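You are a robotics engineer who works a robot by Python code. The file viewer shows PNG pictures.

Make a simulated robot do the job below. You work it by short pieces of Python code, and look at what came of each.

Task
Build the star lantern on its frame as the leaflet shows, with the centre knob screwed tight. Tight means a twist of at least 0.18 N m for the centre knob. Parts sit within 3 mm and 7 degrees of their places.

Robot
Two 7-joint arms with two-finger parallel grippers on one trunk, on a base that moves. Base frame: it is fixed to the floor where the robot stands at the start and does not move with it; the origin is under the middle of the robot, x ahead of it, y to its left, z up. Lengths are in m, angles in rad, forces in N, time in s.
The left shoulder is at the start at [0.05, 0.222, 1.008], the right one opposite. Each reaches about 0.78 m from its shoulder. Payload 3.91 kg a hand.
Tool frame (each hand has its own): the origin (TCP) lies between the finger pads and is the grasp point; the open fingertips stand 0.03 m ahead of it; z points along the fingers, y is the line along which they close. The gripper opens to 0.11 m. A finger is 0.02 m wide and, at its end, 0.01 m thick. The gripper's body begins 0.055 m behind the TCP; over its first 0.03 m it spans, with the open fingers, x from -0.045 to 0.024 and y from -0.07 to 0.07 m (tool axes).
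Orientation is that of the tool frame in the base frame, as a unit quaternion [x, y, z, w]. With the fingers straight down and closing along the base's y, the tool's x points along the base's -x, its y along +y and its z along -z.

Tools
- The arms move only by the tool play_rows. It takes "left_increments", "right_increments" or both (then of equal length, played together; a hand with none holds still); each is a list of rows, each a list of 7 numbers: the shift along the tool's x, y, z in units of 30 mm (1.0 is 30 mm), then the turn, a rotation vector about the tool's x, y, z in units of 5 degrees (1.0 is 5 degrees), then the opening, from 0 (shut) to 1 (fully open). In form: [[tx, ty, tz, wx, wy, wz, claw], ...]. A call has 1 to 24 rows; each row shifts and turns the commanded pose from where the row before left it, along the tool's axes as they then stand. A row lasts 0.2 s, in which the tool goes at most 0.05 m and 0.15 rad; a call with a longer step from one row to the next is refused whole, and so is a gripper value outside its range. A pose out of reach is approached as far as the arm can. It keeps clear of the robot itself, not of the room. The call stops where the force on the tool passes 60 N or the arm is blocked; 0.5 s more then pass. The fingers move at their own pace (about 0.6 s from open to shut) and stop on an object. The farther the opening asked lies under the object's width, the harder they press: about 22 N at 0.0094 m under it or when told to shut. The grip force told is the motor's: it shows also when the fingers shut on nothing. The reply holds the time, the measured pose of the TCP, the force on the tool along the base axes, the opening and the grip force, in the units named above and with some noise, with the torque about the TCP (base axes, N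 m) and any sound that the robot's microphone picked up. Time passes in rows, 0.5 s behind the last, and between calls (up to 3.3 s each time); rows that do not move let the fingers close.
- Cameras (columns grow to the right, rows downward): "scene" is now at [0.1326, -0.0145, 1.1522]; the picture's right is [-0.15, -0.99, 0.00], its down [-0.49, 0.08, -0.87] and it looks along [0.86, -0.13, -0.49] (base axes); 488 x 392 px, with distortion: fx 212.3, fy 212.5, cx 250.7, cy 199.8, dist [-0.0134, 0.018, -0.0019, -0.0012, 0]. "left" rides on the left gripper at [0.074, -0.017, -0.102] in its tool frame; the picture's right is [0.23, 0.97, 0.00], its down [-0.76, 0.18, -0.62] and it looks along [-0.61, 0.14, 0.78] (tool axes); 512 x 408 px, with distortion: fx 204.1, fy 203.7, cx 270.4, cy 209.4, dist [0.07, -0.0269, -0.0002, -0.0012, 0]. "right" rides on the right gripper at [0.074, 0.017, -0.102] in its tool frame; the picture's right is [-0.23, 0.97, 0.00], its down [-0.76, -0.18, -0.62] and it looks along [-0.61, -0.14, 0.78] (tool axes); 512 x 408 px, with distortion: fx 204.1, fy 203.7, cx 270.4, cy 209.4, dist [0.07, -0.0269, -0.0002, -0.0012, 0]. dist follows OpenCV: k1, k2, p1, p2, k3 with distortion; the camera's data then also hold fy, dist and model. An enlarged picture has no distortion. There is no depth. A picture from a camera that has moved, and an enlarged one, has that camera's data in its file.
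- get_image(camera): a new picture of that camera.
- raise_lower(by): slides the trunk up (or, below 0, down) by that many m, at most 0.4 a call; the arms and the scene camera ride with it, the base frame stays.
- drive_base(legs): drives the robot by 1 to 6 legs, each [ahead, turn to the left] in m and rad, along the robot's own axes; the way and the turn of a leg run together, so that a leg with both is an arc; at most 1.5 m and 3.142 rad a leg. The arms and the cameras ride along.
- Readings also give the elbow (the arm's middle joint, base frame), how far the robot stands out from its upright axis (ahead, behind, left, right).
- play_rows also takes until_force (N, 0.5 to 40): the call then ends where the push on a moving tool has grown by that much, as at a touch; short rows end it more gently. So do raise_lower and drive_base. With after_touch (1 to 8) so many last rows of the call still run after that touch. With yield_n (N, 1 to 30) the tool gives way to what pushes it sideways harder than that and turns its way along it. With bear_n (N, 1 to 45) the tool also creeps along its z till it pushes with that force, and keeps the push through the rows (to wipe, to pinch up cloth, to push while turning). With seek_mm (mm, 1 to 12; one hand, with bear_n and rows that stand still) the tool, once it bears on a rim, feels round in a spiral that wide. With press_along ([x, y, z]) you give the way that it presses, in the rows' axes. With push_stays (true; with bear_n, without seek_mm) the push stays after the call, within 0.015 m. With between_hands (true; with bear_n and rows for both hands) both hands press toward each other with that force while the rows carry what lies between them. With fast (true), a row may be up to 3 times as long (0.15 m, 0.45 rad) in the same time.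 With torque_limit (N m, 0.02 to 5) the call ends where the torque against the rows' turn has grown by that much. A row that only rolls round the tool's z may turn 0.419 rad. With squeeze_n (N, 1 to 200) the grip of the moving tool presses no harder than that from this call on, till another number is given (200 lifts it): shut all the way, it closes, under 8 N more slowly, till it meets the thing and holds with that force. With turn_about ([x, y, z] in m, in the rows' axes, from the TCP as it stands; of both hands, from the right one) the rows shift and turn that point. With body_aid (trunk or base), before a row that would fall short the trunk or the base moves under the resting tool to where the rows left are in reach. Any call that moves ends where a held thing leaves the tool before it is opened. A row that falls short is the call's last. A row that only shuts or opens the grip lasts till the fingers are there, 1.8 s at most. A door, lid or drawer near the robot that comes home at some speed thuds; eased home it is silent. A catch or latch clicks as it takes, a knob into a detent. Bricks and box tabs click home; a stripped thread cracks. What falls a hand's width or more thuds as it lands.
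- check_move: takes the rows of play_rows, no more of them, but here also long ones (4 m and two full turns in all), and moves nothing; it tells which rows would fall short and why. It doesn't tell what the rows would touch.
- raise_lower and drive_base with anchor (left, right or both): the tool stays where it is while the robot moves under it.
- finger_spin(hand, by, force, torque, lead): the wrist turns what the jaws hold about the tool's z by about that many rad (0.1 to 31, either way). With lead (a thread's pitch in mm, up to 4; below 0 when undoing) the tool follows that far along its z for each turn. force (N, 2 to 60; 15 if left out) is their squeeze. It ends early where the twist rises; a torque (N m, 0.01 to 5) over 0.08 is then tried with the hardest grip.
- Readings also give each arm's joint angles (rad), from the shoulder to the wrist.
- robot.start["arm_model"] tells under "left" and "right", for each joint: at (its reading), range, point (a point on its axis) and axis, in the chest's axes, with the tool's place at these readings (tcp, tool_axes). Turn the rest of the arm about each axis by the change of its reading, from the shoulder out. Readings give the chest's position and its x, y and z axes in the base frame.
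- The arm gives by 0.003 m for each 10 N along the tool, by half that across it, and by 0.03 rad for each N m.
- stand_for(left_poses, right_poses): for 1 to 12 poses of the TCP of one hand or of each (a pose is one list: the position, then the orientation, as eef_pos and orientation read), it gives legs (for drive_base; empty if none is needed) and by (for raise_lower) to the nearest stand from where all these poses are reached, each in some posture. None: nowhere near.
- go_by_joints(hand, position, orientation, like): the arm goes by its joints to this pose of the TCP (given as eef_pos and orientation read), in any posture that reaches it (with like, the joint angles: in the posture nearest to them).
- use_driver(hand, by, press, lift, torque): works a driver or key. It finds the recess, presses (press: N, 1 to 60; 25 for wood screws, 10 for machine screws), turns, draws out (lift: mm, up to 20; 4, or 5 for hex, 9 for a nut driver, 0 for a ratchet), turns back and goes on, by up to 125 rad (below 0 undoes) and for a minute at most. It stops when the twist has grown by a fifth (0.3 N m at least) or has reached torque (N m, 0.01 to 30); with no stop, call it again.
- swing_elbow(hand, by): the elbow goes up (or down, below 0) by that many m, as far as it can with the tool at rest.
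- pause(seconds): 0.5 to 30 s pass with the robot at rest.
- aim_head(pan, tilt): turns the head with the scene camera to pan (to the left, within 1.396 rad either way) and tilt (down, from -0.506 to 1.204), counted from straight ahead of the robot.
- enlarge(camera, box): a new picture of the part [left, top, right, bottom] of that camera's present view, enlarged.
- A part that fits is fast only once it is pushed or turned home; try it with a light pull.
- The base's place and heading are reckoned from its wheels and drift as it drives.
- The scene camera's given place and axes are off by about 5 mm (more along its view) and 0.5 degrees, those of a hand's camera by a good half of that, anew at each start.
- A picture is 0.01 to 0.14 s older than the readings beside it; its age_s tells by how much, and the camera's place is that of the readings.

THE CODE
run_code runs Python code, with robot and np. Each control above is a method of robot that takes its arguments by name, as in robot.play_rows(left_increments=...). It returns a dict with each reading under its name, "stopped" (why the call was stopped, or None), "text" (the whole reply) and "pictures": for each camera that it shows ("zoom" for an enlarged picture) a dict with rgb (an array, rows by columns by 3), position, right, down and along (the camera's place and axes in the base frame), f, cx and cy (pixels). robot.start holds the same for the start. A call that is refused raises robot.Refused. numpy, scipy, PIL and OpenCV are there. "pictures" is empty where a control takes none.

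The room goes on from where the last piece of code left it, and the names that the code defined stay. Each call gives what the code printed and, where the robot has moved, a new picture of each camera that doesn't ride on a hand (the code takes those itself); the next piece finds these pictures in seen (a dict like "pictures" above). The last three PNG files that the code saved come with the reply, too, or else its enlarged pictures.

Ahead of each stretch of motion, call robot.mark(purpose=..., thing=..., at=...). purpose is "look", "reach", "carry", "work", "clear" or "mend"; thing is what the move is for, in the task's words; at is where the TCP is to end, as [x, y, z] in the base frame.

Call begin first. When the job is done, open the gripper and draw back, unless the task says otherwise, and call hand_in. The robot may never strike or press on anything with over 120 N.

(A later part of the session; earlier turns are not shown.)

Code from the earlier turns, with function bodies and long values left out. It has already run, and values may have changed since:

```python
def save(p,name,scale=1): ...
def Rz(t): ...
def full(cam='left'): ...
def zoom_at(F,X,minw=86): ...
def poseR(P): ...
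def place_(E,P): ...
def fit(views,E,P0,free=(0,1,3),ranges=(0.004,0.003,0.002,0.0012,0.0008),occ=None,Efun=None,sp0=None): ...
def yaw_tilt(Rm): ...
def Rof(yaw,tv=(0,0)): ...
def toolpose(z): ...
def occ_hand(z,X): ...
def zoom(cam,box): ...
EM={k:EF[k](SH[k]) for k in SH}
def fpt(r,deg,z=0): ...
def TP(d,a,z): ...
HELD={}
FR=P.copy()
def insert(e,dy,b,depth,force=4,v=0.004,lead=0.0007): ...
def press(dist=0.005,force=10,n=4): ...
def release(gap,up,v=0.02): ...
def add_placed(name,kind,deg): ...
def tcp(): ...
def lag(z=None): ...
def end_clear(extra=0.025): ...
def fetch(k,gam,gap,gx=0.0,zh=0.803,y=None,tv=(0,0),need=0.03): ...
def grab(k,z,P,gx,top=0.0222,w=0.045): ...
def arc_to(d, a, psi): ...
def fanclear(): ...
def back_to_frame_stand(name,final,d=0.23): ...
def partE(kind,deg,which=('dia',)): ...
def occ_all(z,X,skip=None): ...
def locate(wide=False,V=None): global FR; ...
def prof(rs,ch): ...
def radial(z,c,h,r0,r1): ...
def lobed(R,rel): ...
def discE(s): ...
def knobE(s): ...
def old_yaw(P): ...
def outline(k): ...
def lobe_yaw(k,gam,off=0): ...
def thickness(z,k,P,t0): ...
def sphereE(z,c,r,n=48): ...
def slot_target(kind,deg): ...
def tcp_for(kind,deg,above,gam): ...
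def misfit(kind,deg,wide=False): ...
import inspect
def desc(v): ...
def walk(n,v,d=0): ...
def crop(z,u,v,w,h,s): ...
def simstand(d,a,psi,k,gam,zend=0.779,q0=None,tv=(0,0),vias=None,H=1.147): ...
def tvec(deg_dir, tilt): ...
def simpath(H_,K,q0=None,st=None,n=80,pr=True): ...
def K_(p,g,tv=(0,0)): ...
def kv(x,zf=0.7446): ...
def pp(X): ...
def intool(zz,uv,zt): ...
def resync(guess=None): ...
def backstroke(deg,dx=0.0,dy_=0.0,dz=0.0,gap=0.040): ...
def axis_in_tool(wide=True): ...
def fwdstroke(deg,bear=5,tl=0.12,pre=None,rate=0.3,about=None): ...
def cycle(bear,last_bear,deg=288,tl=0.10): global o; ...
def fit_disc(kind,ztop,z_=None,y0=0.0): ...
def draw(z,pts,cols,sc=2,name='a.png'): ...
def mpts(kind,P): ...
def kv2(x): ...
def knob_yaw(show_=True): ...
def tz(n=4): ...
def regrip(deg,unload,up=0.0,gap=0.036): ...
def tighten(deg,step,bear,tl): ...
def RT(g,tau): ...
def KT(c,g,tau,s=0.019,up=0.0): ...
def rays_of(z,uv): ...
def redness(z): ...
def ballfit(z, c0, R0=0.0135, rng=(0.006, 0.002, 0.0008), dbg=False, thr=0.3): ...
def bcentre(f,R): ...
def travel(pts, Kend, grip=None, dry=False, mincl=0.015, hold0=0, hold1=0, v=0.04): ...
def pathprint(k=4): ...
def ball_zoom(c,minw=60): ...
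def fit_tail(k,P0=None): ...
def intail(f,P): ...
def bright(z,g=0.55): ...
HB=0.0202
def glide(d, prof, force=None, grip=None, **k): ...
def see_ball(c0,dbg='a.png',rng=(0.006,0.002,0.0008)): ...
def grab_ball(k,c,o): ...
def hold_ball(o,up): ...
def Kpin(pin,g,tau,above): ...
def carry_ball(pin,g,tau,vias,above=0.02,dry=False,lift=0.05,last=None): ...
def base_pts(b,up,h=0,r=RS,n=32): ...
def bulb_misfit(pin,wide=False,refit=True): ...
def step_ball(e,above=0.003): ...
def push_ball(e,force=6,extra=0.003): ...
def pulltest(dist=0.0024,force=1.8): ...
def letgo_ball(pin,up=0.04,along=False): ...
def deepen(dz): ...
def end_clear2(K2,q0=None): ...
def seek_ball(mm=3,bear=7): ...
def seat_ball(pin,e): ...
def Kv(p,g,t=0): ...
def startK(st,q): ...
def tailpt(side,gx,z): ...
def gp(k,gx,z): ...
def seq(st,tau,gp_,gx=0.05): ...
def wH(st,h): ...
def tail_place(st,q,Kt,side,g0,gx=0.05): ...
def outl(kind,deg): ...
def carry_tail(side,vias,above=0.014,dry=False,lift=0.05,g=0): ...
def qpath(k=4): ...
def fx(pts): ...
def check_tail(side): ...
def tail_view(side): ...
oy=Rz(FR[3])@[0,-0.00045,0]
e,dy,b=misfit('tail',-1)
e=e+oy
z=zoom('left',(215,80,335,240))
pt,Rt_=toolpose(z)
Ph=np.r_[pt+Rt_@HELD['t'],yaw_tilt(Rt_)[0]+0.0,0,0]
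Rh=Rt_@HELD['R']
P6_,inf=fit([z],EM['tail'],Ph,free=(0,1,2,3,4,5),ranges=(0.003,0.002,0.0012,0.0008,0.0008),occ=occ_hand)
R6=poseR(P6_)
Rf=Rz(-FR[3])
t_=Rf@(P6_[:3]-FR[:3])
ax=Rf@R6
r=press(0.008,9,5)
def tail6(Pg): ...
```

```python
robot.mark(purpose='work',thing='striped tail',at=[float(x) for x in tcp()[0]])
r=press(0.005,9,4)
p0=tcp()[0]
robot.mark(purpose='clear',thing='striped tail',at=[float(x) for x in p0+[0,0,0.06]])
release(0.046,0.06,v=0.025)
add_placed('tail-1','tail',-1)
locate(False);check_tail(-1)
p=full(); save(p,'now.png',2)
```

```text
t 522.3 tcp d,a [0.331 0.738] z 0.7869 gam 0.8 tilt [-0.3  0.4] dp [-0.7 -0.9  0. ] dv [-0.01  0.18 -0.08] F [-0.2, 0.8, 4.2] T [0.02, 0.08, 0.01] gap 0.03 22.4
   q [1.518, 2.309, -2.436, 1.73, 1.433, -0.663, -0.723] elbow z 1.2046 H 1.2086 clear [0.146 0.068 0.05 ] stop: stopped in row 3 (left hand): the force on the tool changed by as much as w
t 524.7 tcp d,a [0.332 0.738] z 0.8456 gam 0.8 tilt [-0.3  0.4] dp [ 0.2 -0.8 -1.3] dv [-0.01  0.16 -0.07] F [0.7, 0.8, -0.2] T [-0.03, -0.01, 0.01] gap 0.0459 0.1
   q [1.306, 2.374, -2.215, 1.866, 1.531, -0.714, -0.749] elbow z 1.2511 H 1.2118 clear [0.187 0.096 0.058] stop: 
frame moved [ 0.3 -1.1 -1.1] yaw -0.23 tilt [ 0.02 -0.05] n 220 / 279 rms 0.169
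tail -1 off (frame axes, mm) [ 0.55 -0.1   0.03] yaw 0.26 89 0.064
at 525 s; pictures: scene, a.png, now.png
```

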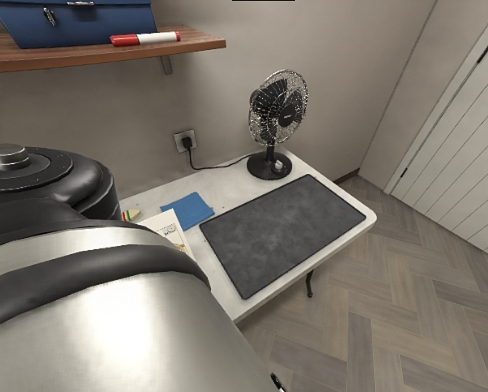

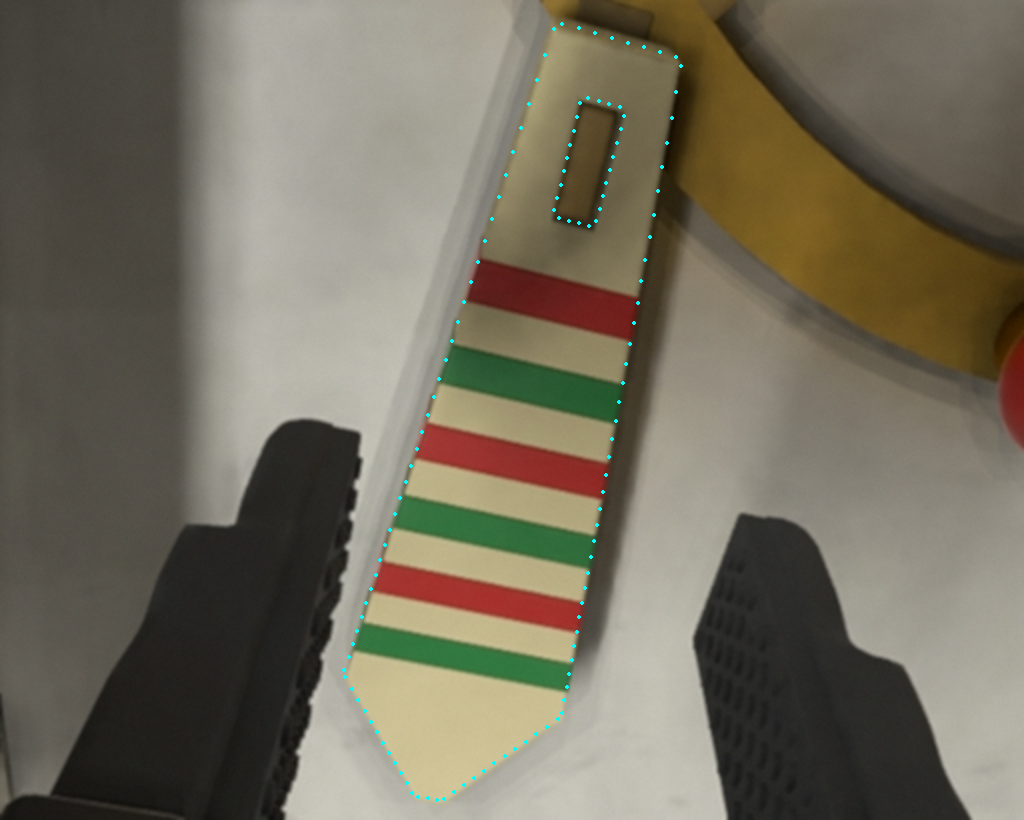

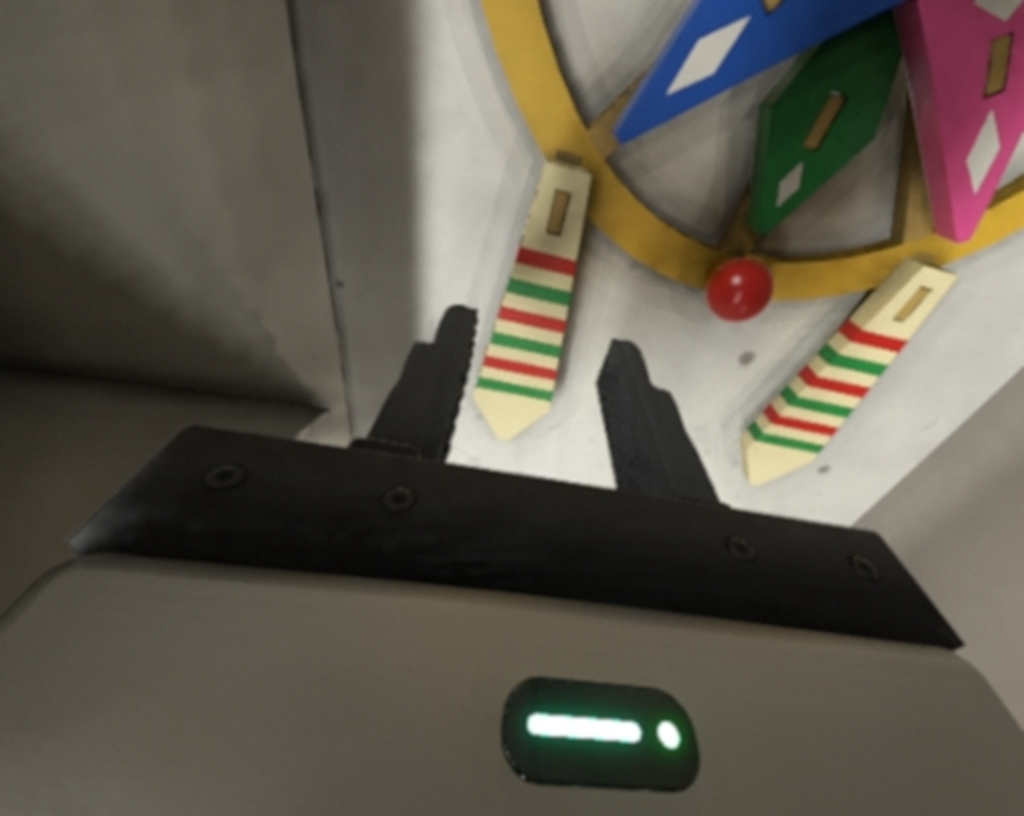

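```python
KP=np.r_[[fpt(0.145,a_,FR[2]+0.02) for a_ in range(0,360,36)],fx([(257,85,12),(257,-85,12),(0,0,63)])]
cam=np.array([0.074,-0.017,-0.102]);cr=np.array([0.23,0.97,0]);cd=np.array([-0.76,0.18,-0.62]);ca=np.array([-0.61,0.14,0.78])
def margin(K):
    X=(KP-K[:3])@Rof(K[3],K[4:])-cam;u=270+204*(X@cr)/(X@ca)*1.03;v=209+204*(X@cd)/(X@ca)*1.03
    edge=np.where(u<95,213+(95-u)*0.95,np.where(u>440,266+(u-440)*1.3,213+(u-95)*0.153));fing=np.where((abs(u-270)>35)&(abs(u-270)<165),140+(u-190)*0.2,999)
    return min(u.min(),512-u.max(),v.min(),(edge-v).min()),int((v>fing).sum())
res=[]
for d_ in(0.30,0.34):
  for a_ in(0.50,0.56,0.62):
    for z_ in(0.92,0.96):
      for g_ in range(30,170,10):
        for t_ in(0,15,25):
            K=Kv(TP(d_,a_,z_),g_,t_);m,nf=margin(K)
            if m>10: res.append((g_+t_*1.5+nf*6,d_,a_,z_,g_,t_,round(m),nf))
res.sort();print(res[:12])
for r_ in res[:4]:
    K=Kv(TP(*r_[1:4]),r_[4],r_[5]);travel([TP(0.36,0.68,0.89)],K,grip=1.0,dry=True)
```

```text
[(158.5, 0.3, 0.62, 0.96, 100, 15, 17, 6), (162.5, 0.34, 0.62, 0.96, 110, 15, 16, 5), (168.5, 0.34, 0.56, 0.96, 110, 15, 12, 6), (183.5, 0.3, 0.56, 0.96, 110, 25, 26, 6), (183.5, 0.3, 0.62, 0.96, 110, 25, 35, 6), (183.5, 0.34, 0.62, 0.96, 110, 25, 10, 6), (187.5, 0.3, 0.62, 0.96, 120, 25, 30, 5), (187.5, 0.34, 0.62, 0.92, 120, 25, 21, 5), (187.5, 0.34, 0.62, 0.96, 120, 25, 36, 5), (189.5, 0.3, 0.56, 0.92, 110, 25, 17, 7), (189.5, 0.3, 0.62, 0.92, 110, 25, 21, 7), (191.5, 0.34, 0.62, 0.96, 130, 25, 30, 4)]
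sim rows 15 w 0.13 cl [0.186 0.095 0.024] err 0.0000 q [ 1.28  2.38 -1.77  2.37  1.14 -1.15  1.66] marg 0.14 step 0.07 elz 1.266 | every row is in reach
sim rows 16 w 0.13 cl [0.187 0.095 0.052] err 0.0000 q [ 1.28  2.31 -1.74  2.22  1.22 -1.18  1.72] marg 0.19 step 0.06 elz 1.262 | every row is in reach
sim rows 16 w 0.13 cl [0.18  0.095 0.057] err 0.0000 q [ 1.26  2.11 -1.66  2.16  1.24 -1.26  1.86] marg 0.19 step 0.06 elz 1.251 | every row is in reach
sim rows 17 w 0.13 cl [0.165 0.092 0.019] err 0.0000 q [ 1.4   2.07 -1.81  2.38  0.95 -1.46  2.13] marg 0.13 step 0.07 elz 1.228 | every row is in reach
at 525 s; pictures: scene
```

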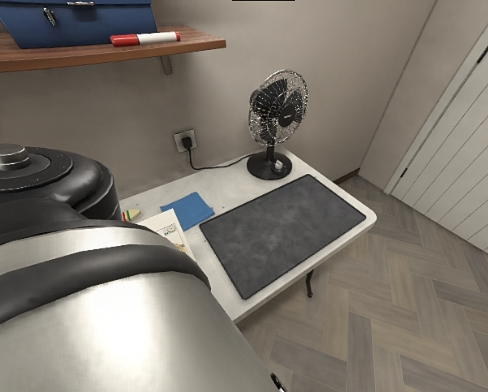

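```python
K=Kv(TP(0.345,0.58,0.955),115,15)
robot.mark(purpose='clear',thing='star lantern',at=[float(x) for x in K[:3]])
travel([TP(0.36,0.68,0.89)],K,grip=1.0,mincl=0.04)
p=full(); save(p,'now.png',2)
locate(True)
F_=full();z=zoom_at(F_,KP,86);save(z,'h1.png',2)
pts=[]
for kind,degs,zt in[('green',range(0,360,72),None),('petal',range(36,360,72),None),('tail',(1,-1),None)]:
    for dg in degs:
        t,yd=slot_target(kind,dg);Pn=np.r_[FR[:2]+Rz(FR[3])[:2,:2]@t[:2],FR[2]+t[2],FR[3]+np.radians(yd)];pts.append(mpts(kind,Pn)[::2])
pts+= [mpts('white',np.r_[FR[:2],FR[2]+0.0362,FR[3]])[::2],mpts('purple',np.r_[FR[:2],FR[2]+0.047,FR[3]])[::2],np.array([fpt(0.138,a_,FR[2]+HB) for a_ in range(0,360,72)])]
draw(z,pts,['cyan']*len(pts))
```

```text
sim rows 17 w 0.13 cl [0.181 0.095 0.057] err 0.0000 q [ 1.28  2.15 -1.7   2.15  1.23 -1.24  1.9 ] marg 0.19 step 0.06 elz 1.252 | every row is in reach
t 528.5 tcp d,a [0.346 0.581] z 0.9559 gam 115.0 tilt [ -8.8 -12.3] dp [ 1.2 -0.6  0.9] dv [-0.22  0.02  0.01] F [0.8, 0.0, -0.1] T [0.03, 0.01, 0.0] gap 0.1097 0.0
   q [1.117, 2.149, -1.609, 2.15, 1.267, -1.159, 1.923] elbow z 1.2748 H 1.2115 clear [0.192 0.133 0.066] stop: 
   end error [ 0.5 -0.2  0.4]
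frame moved [ 1.8 -1.9 -0.1] yaw -0.16 tilt [ 0.11 -0.06] n 298 / 450 rms 0.29
at 528 s; pictures: scene, now.png, h1.png, a.png
```

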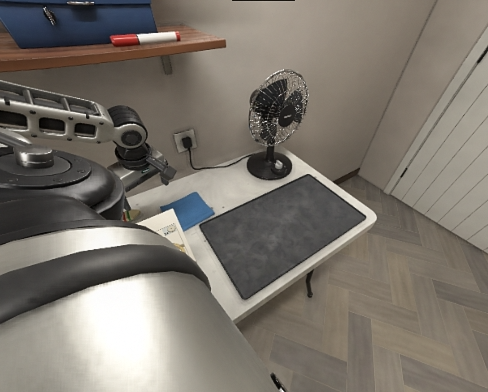

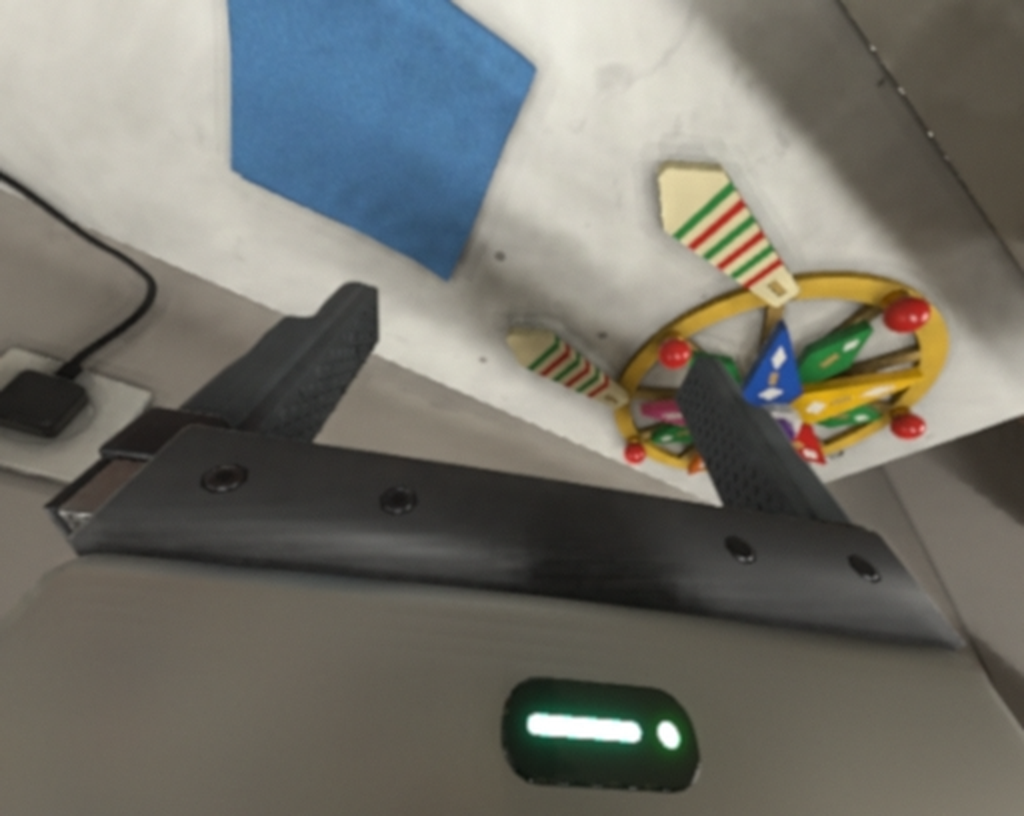

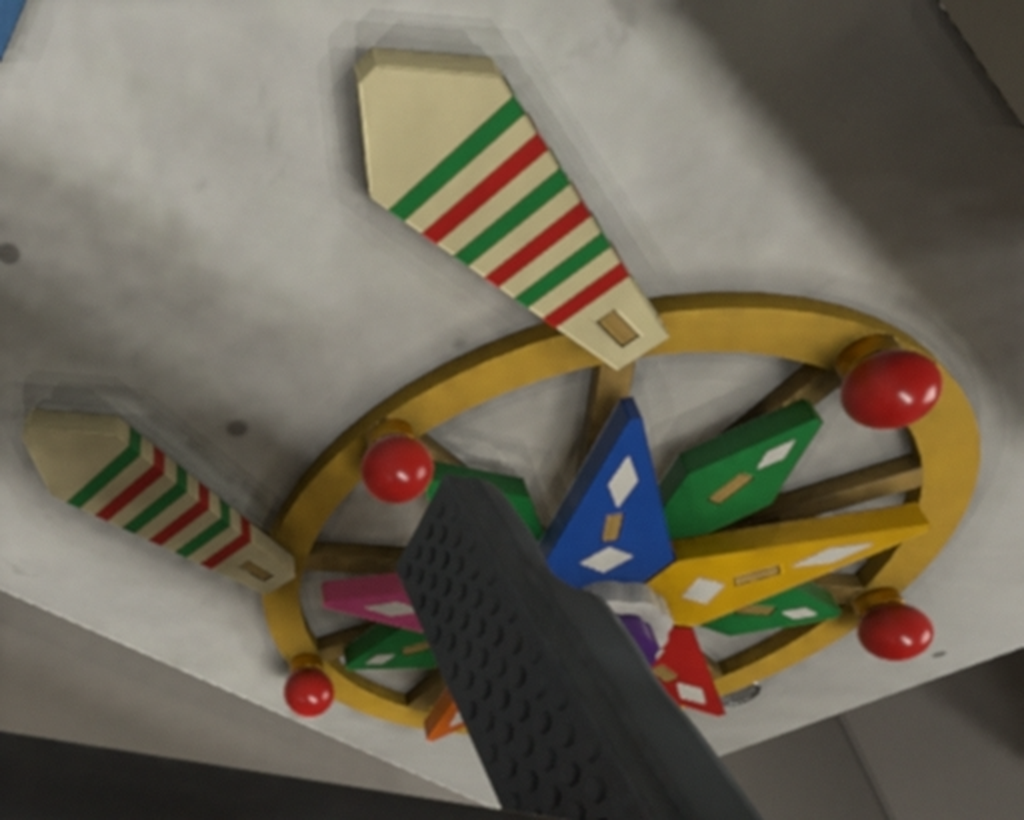

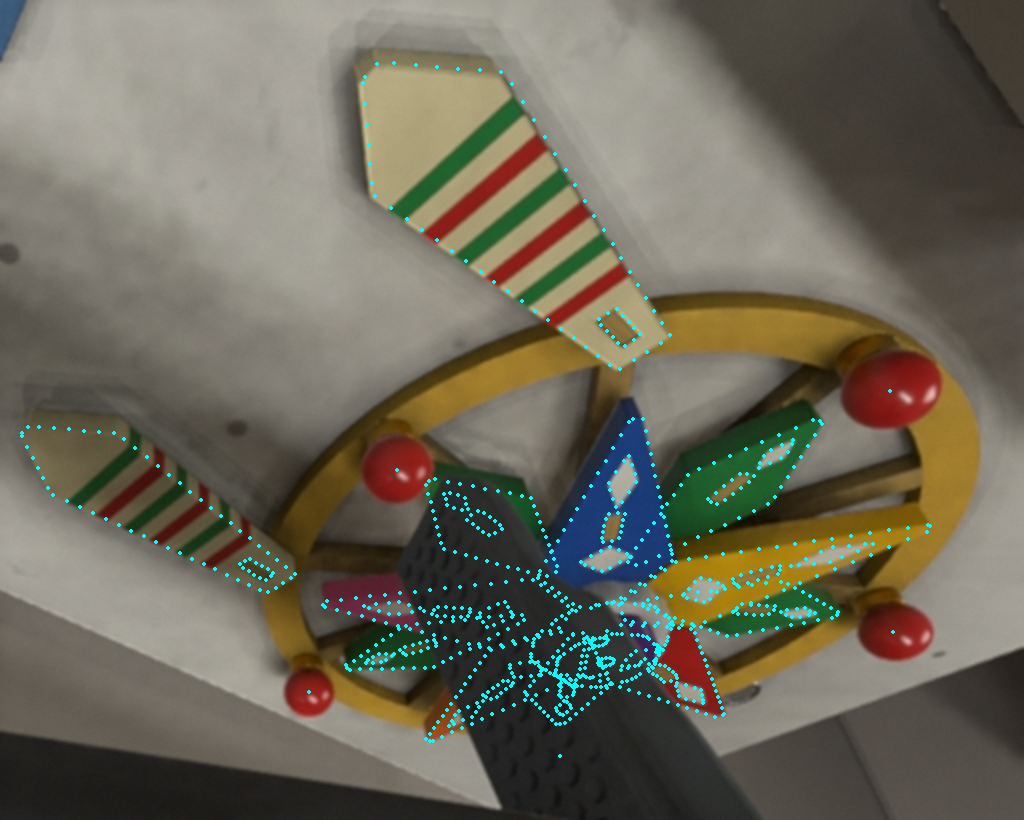

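Request:
hand_in()

```text
Handed in.
```

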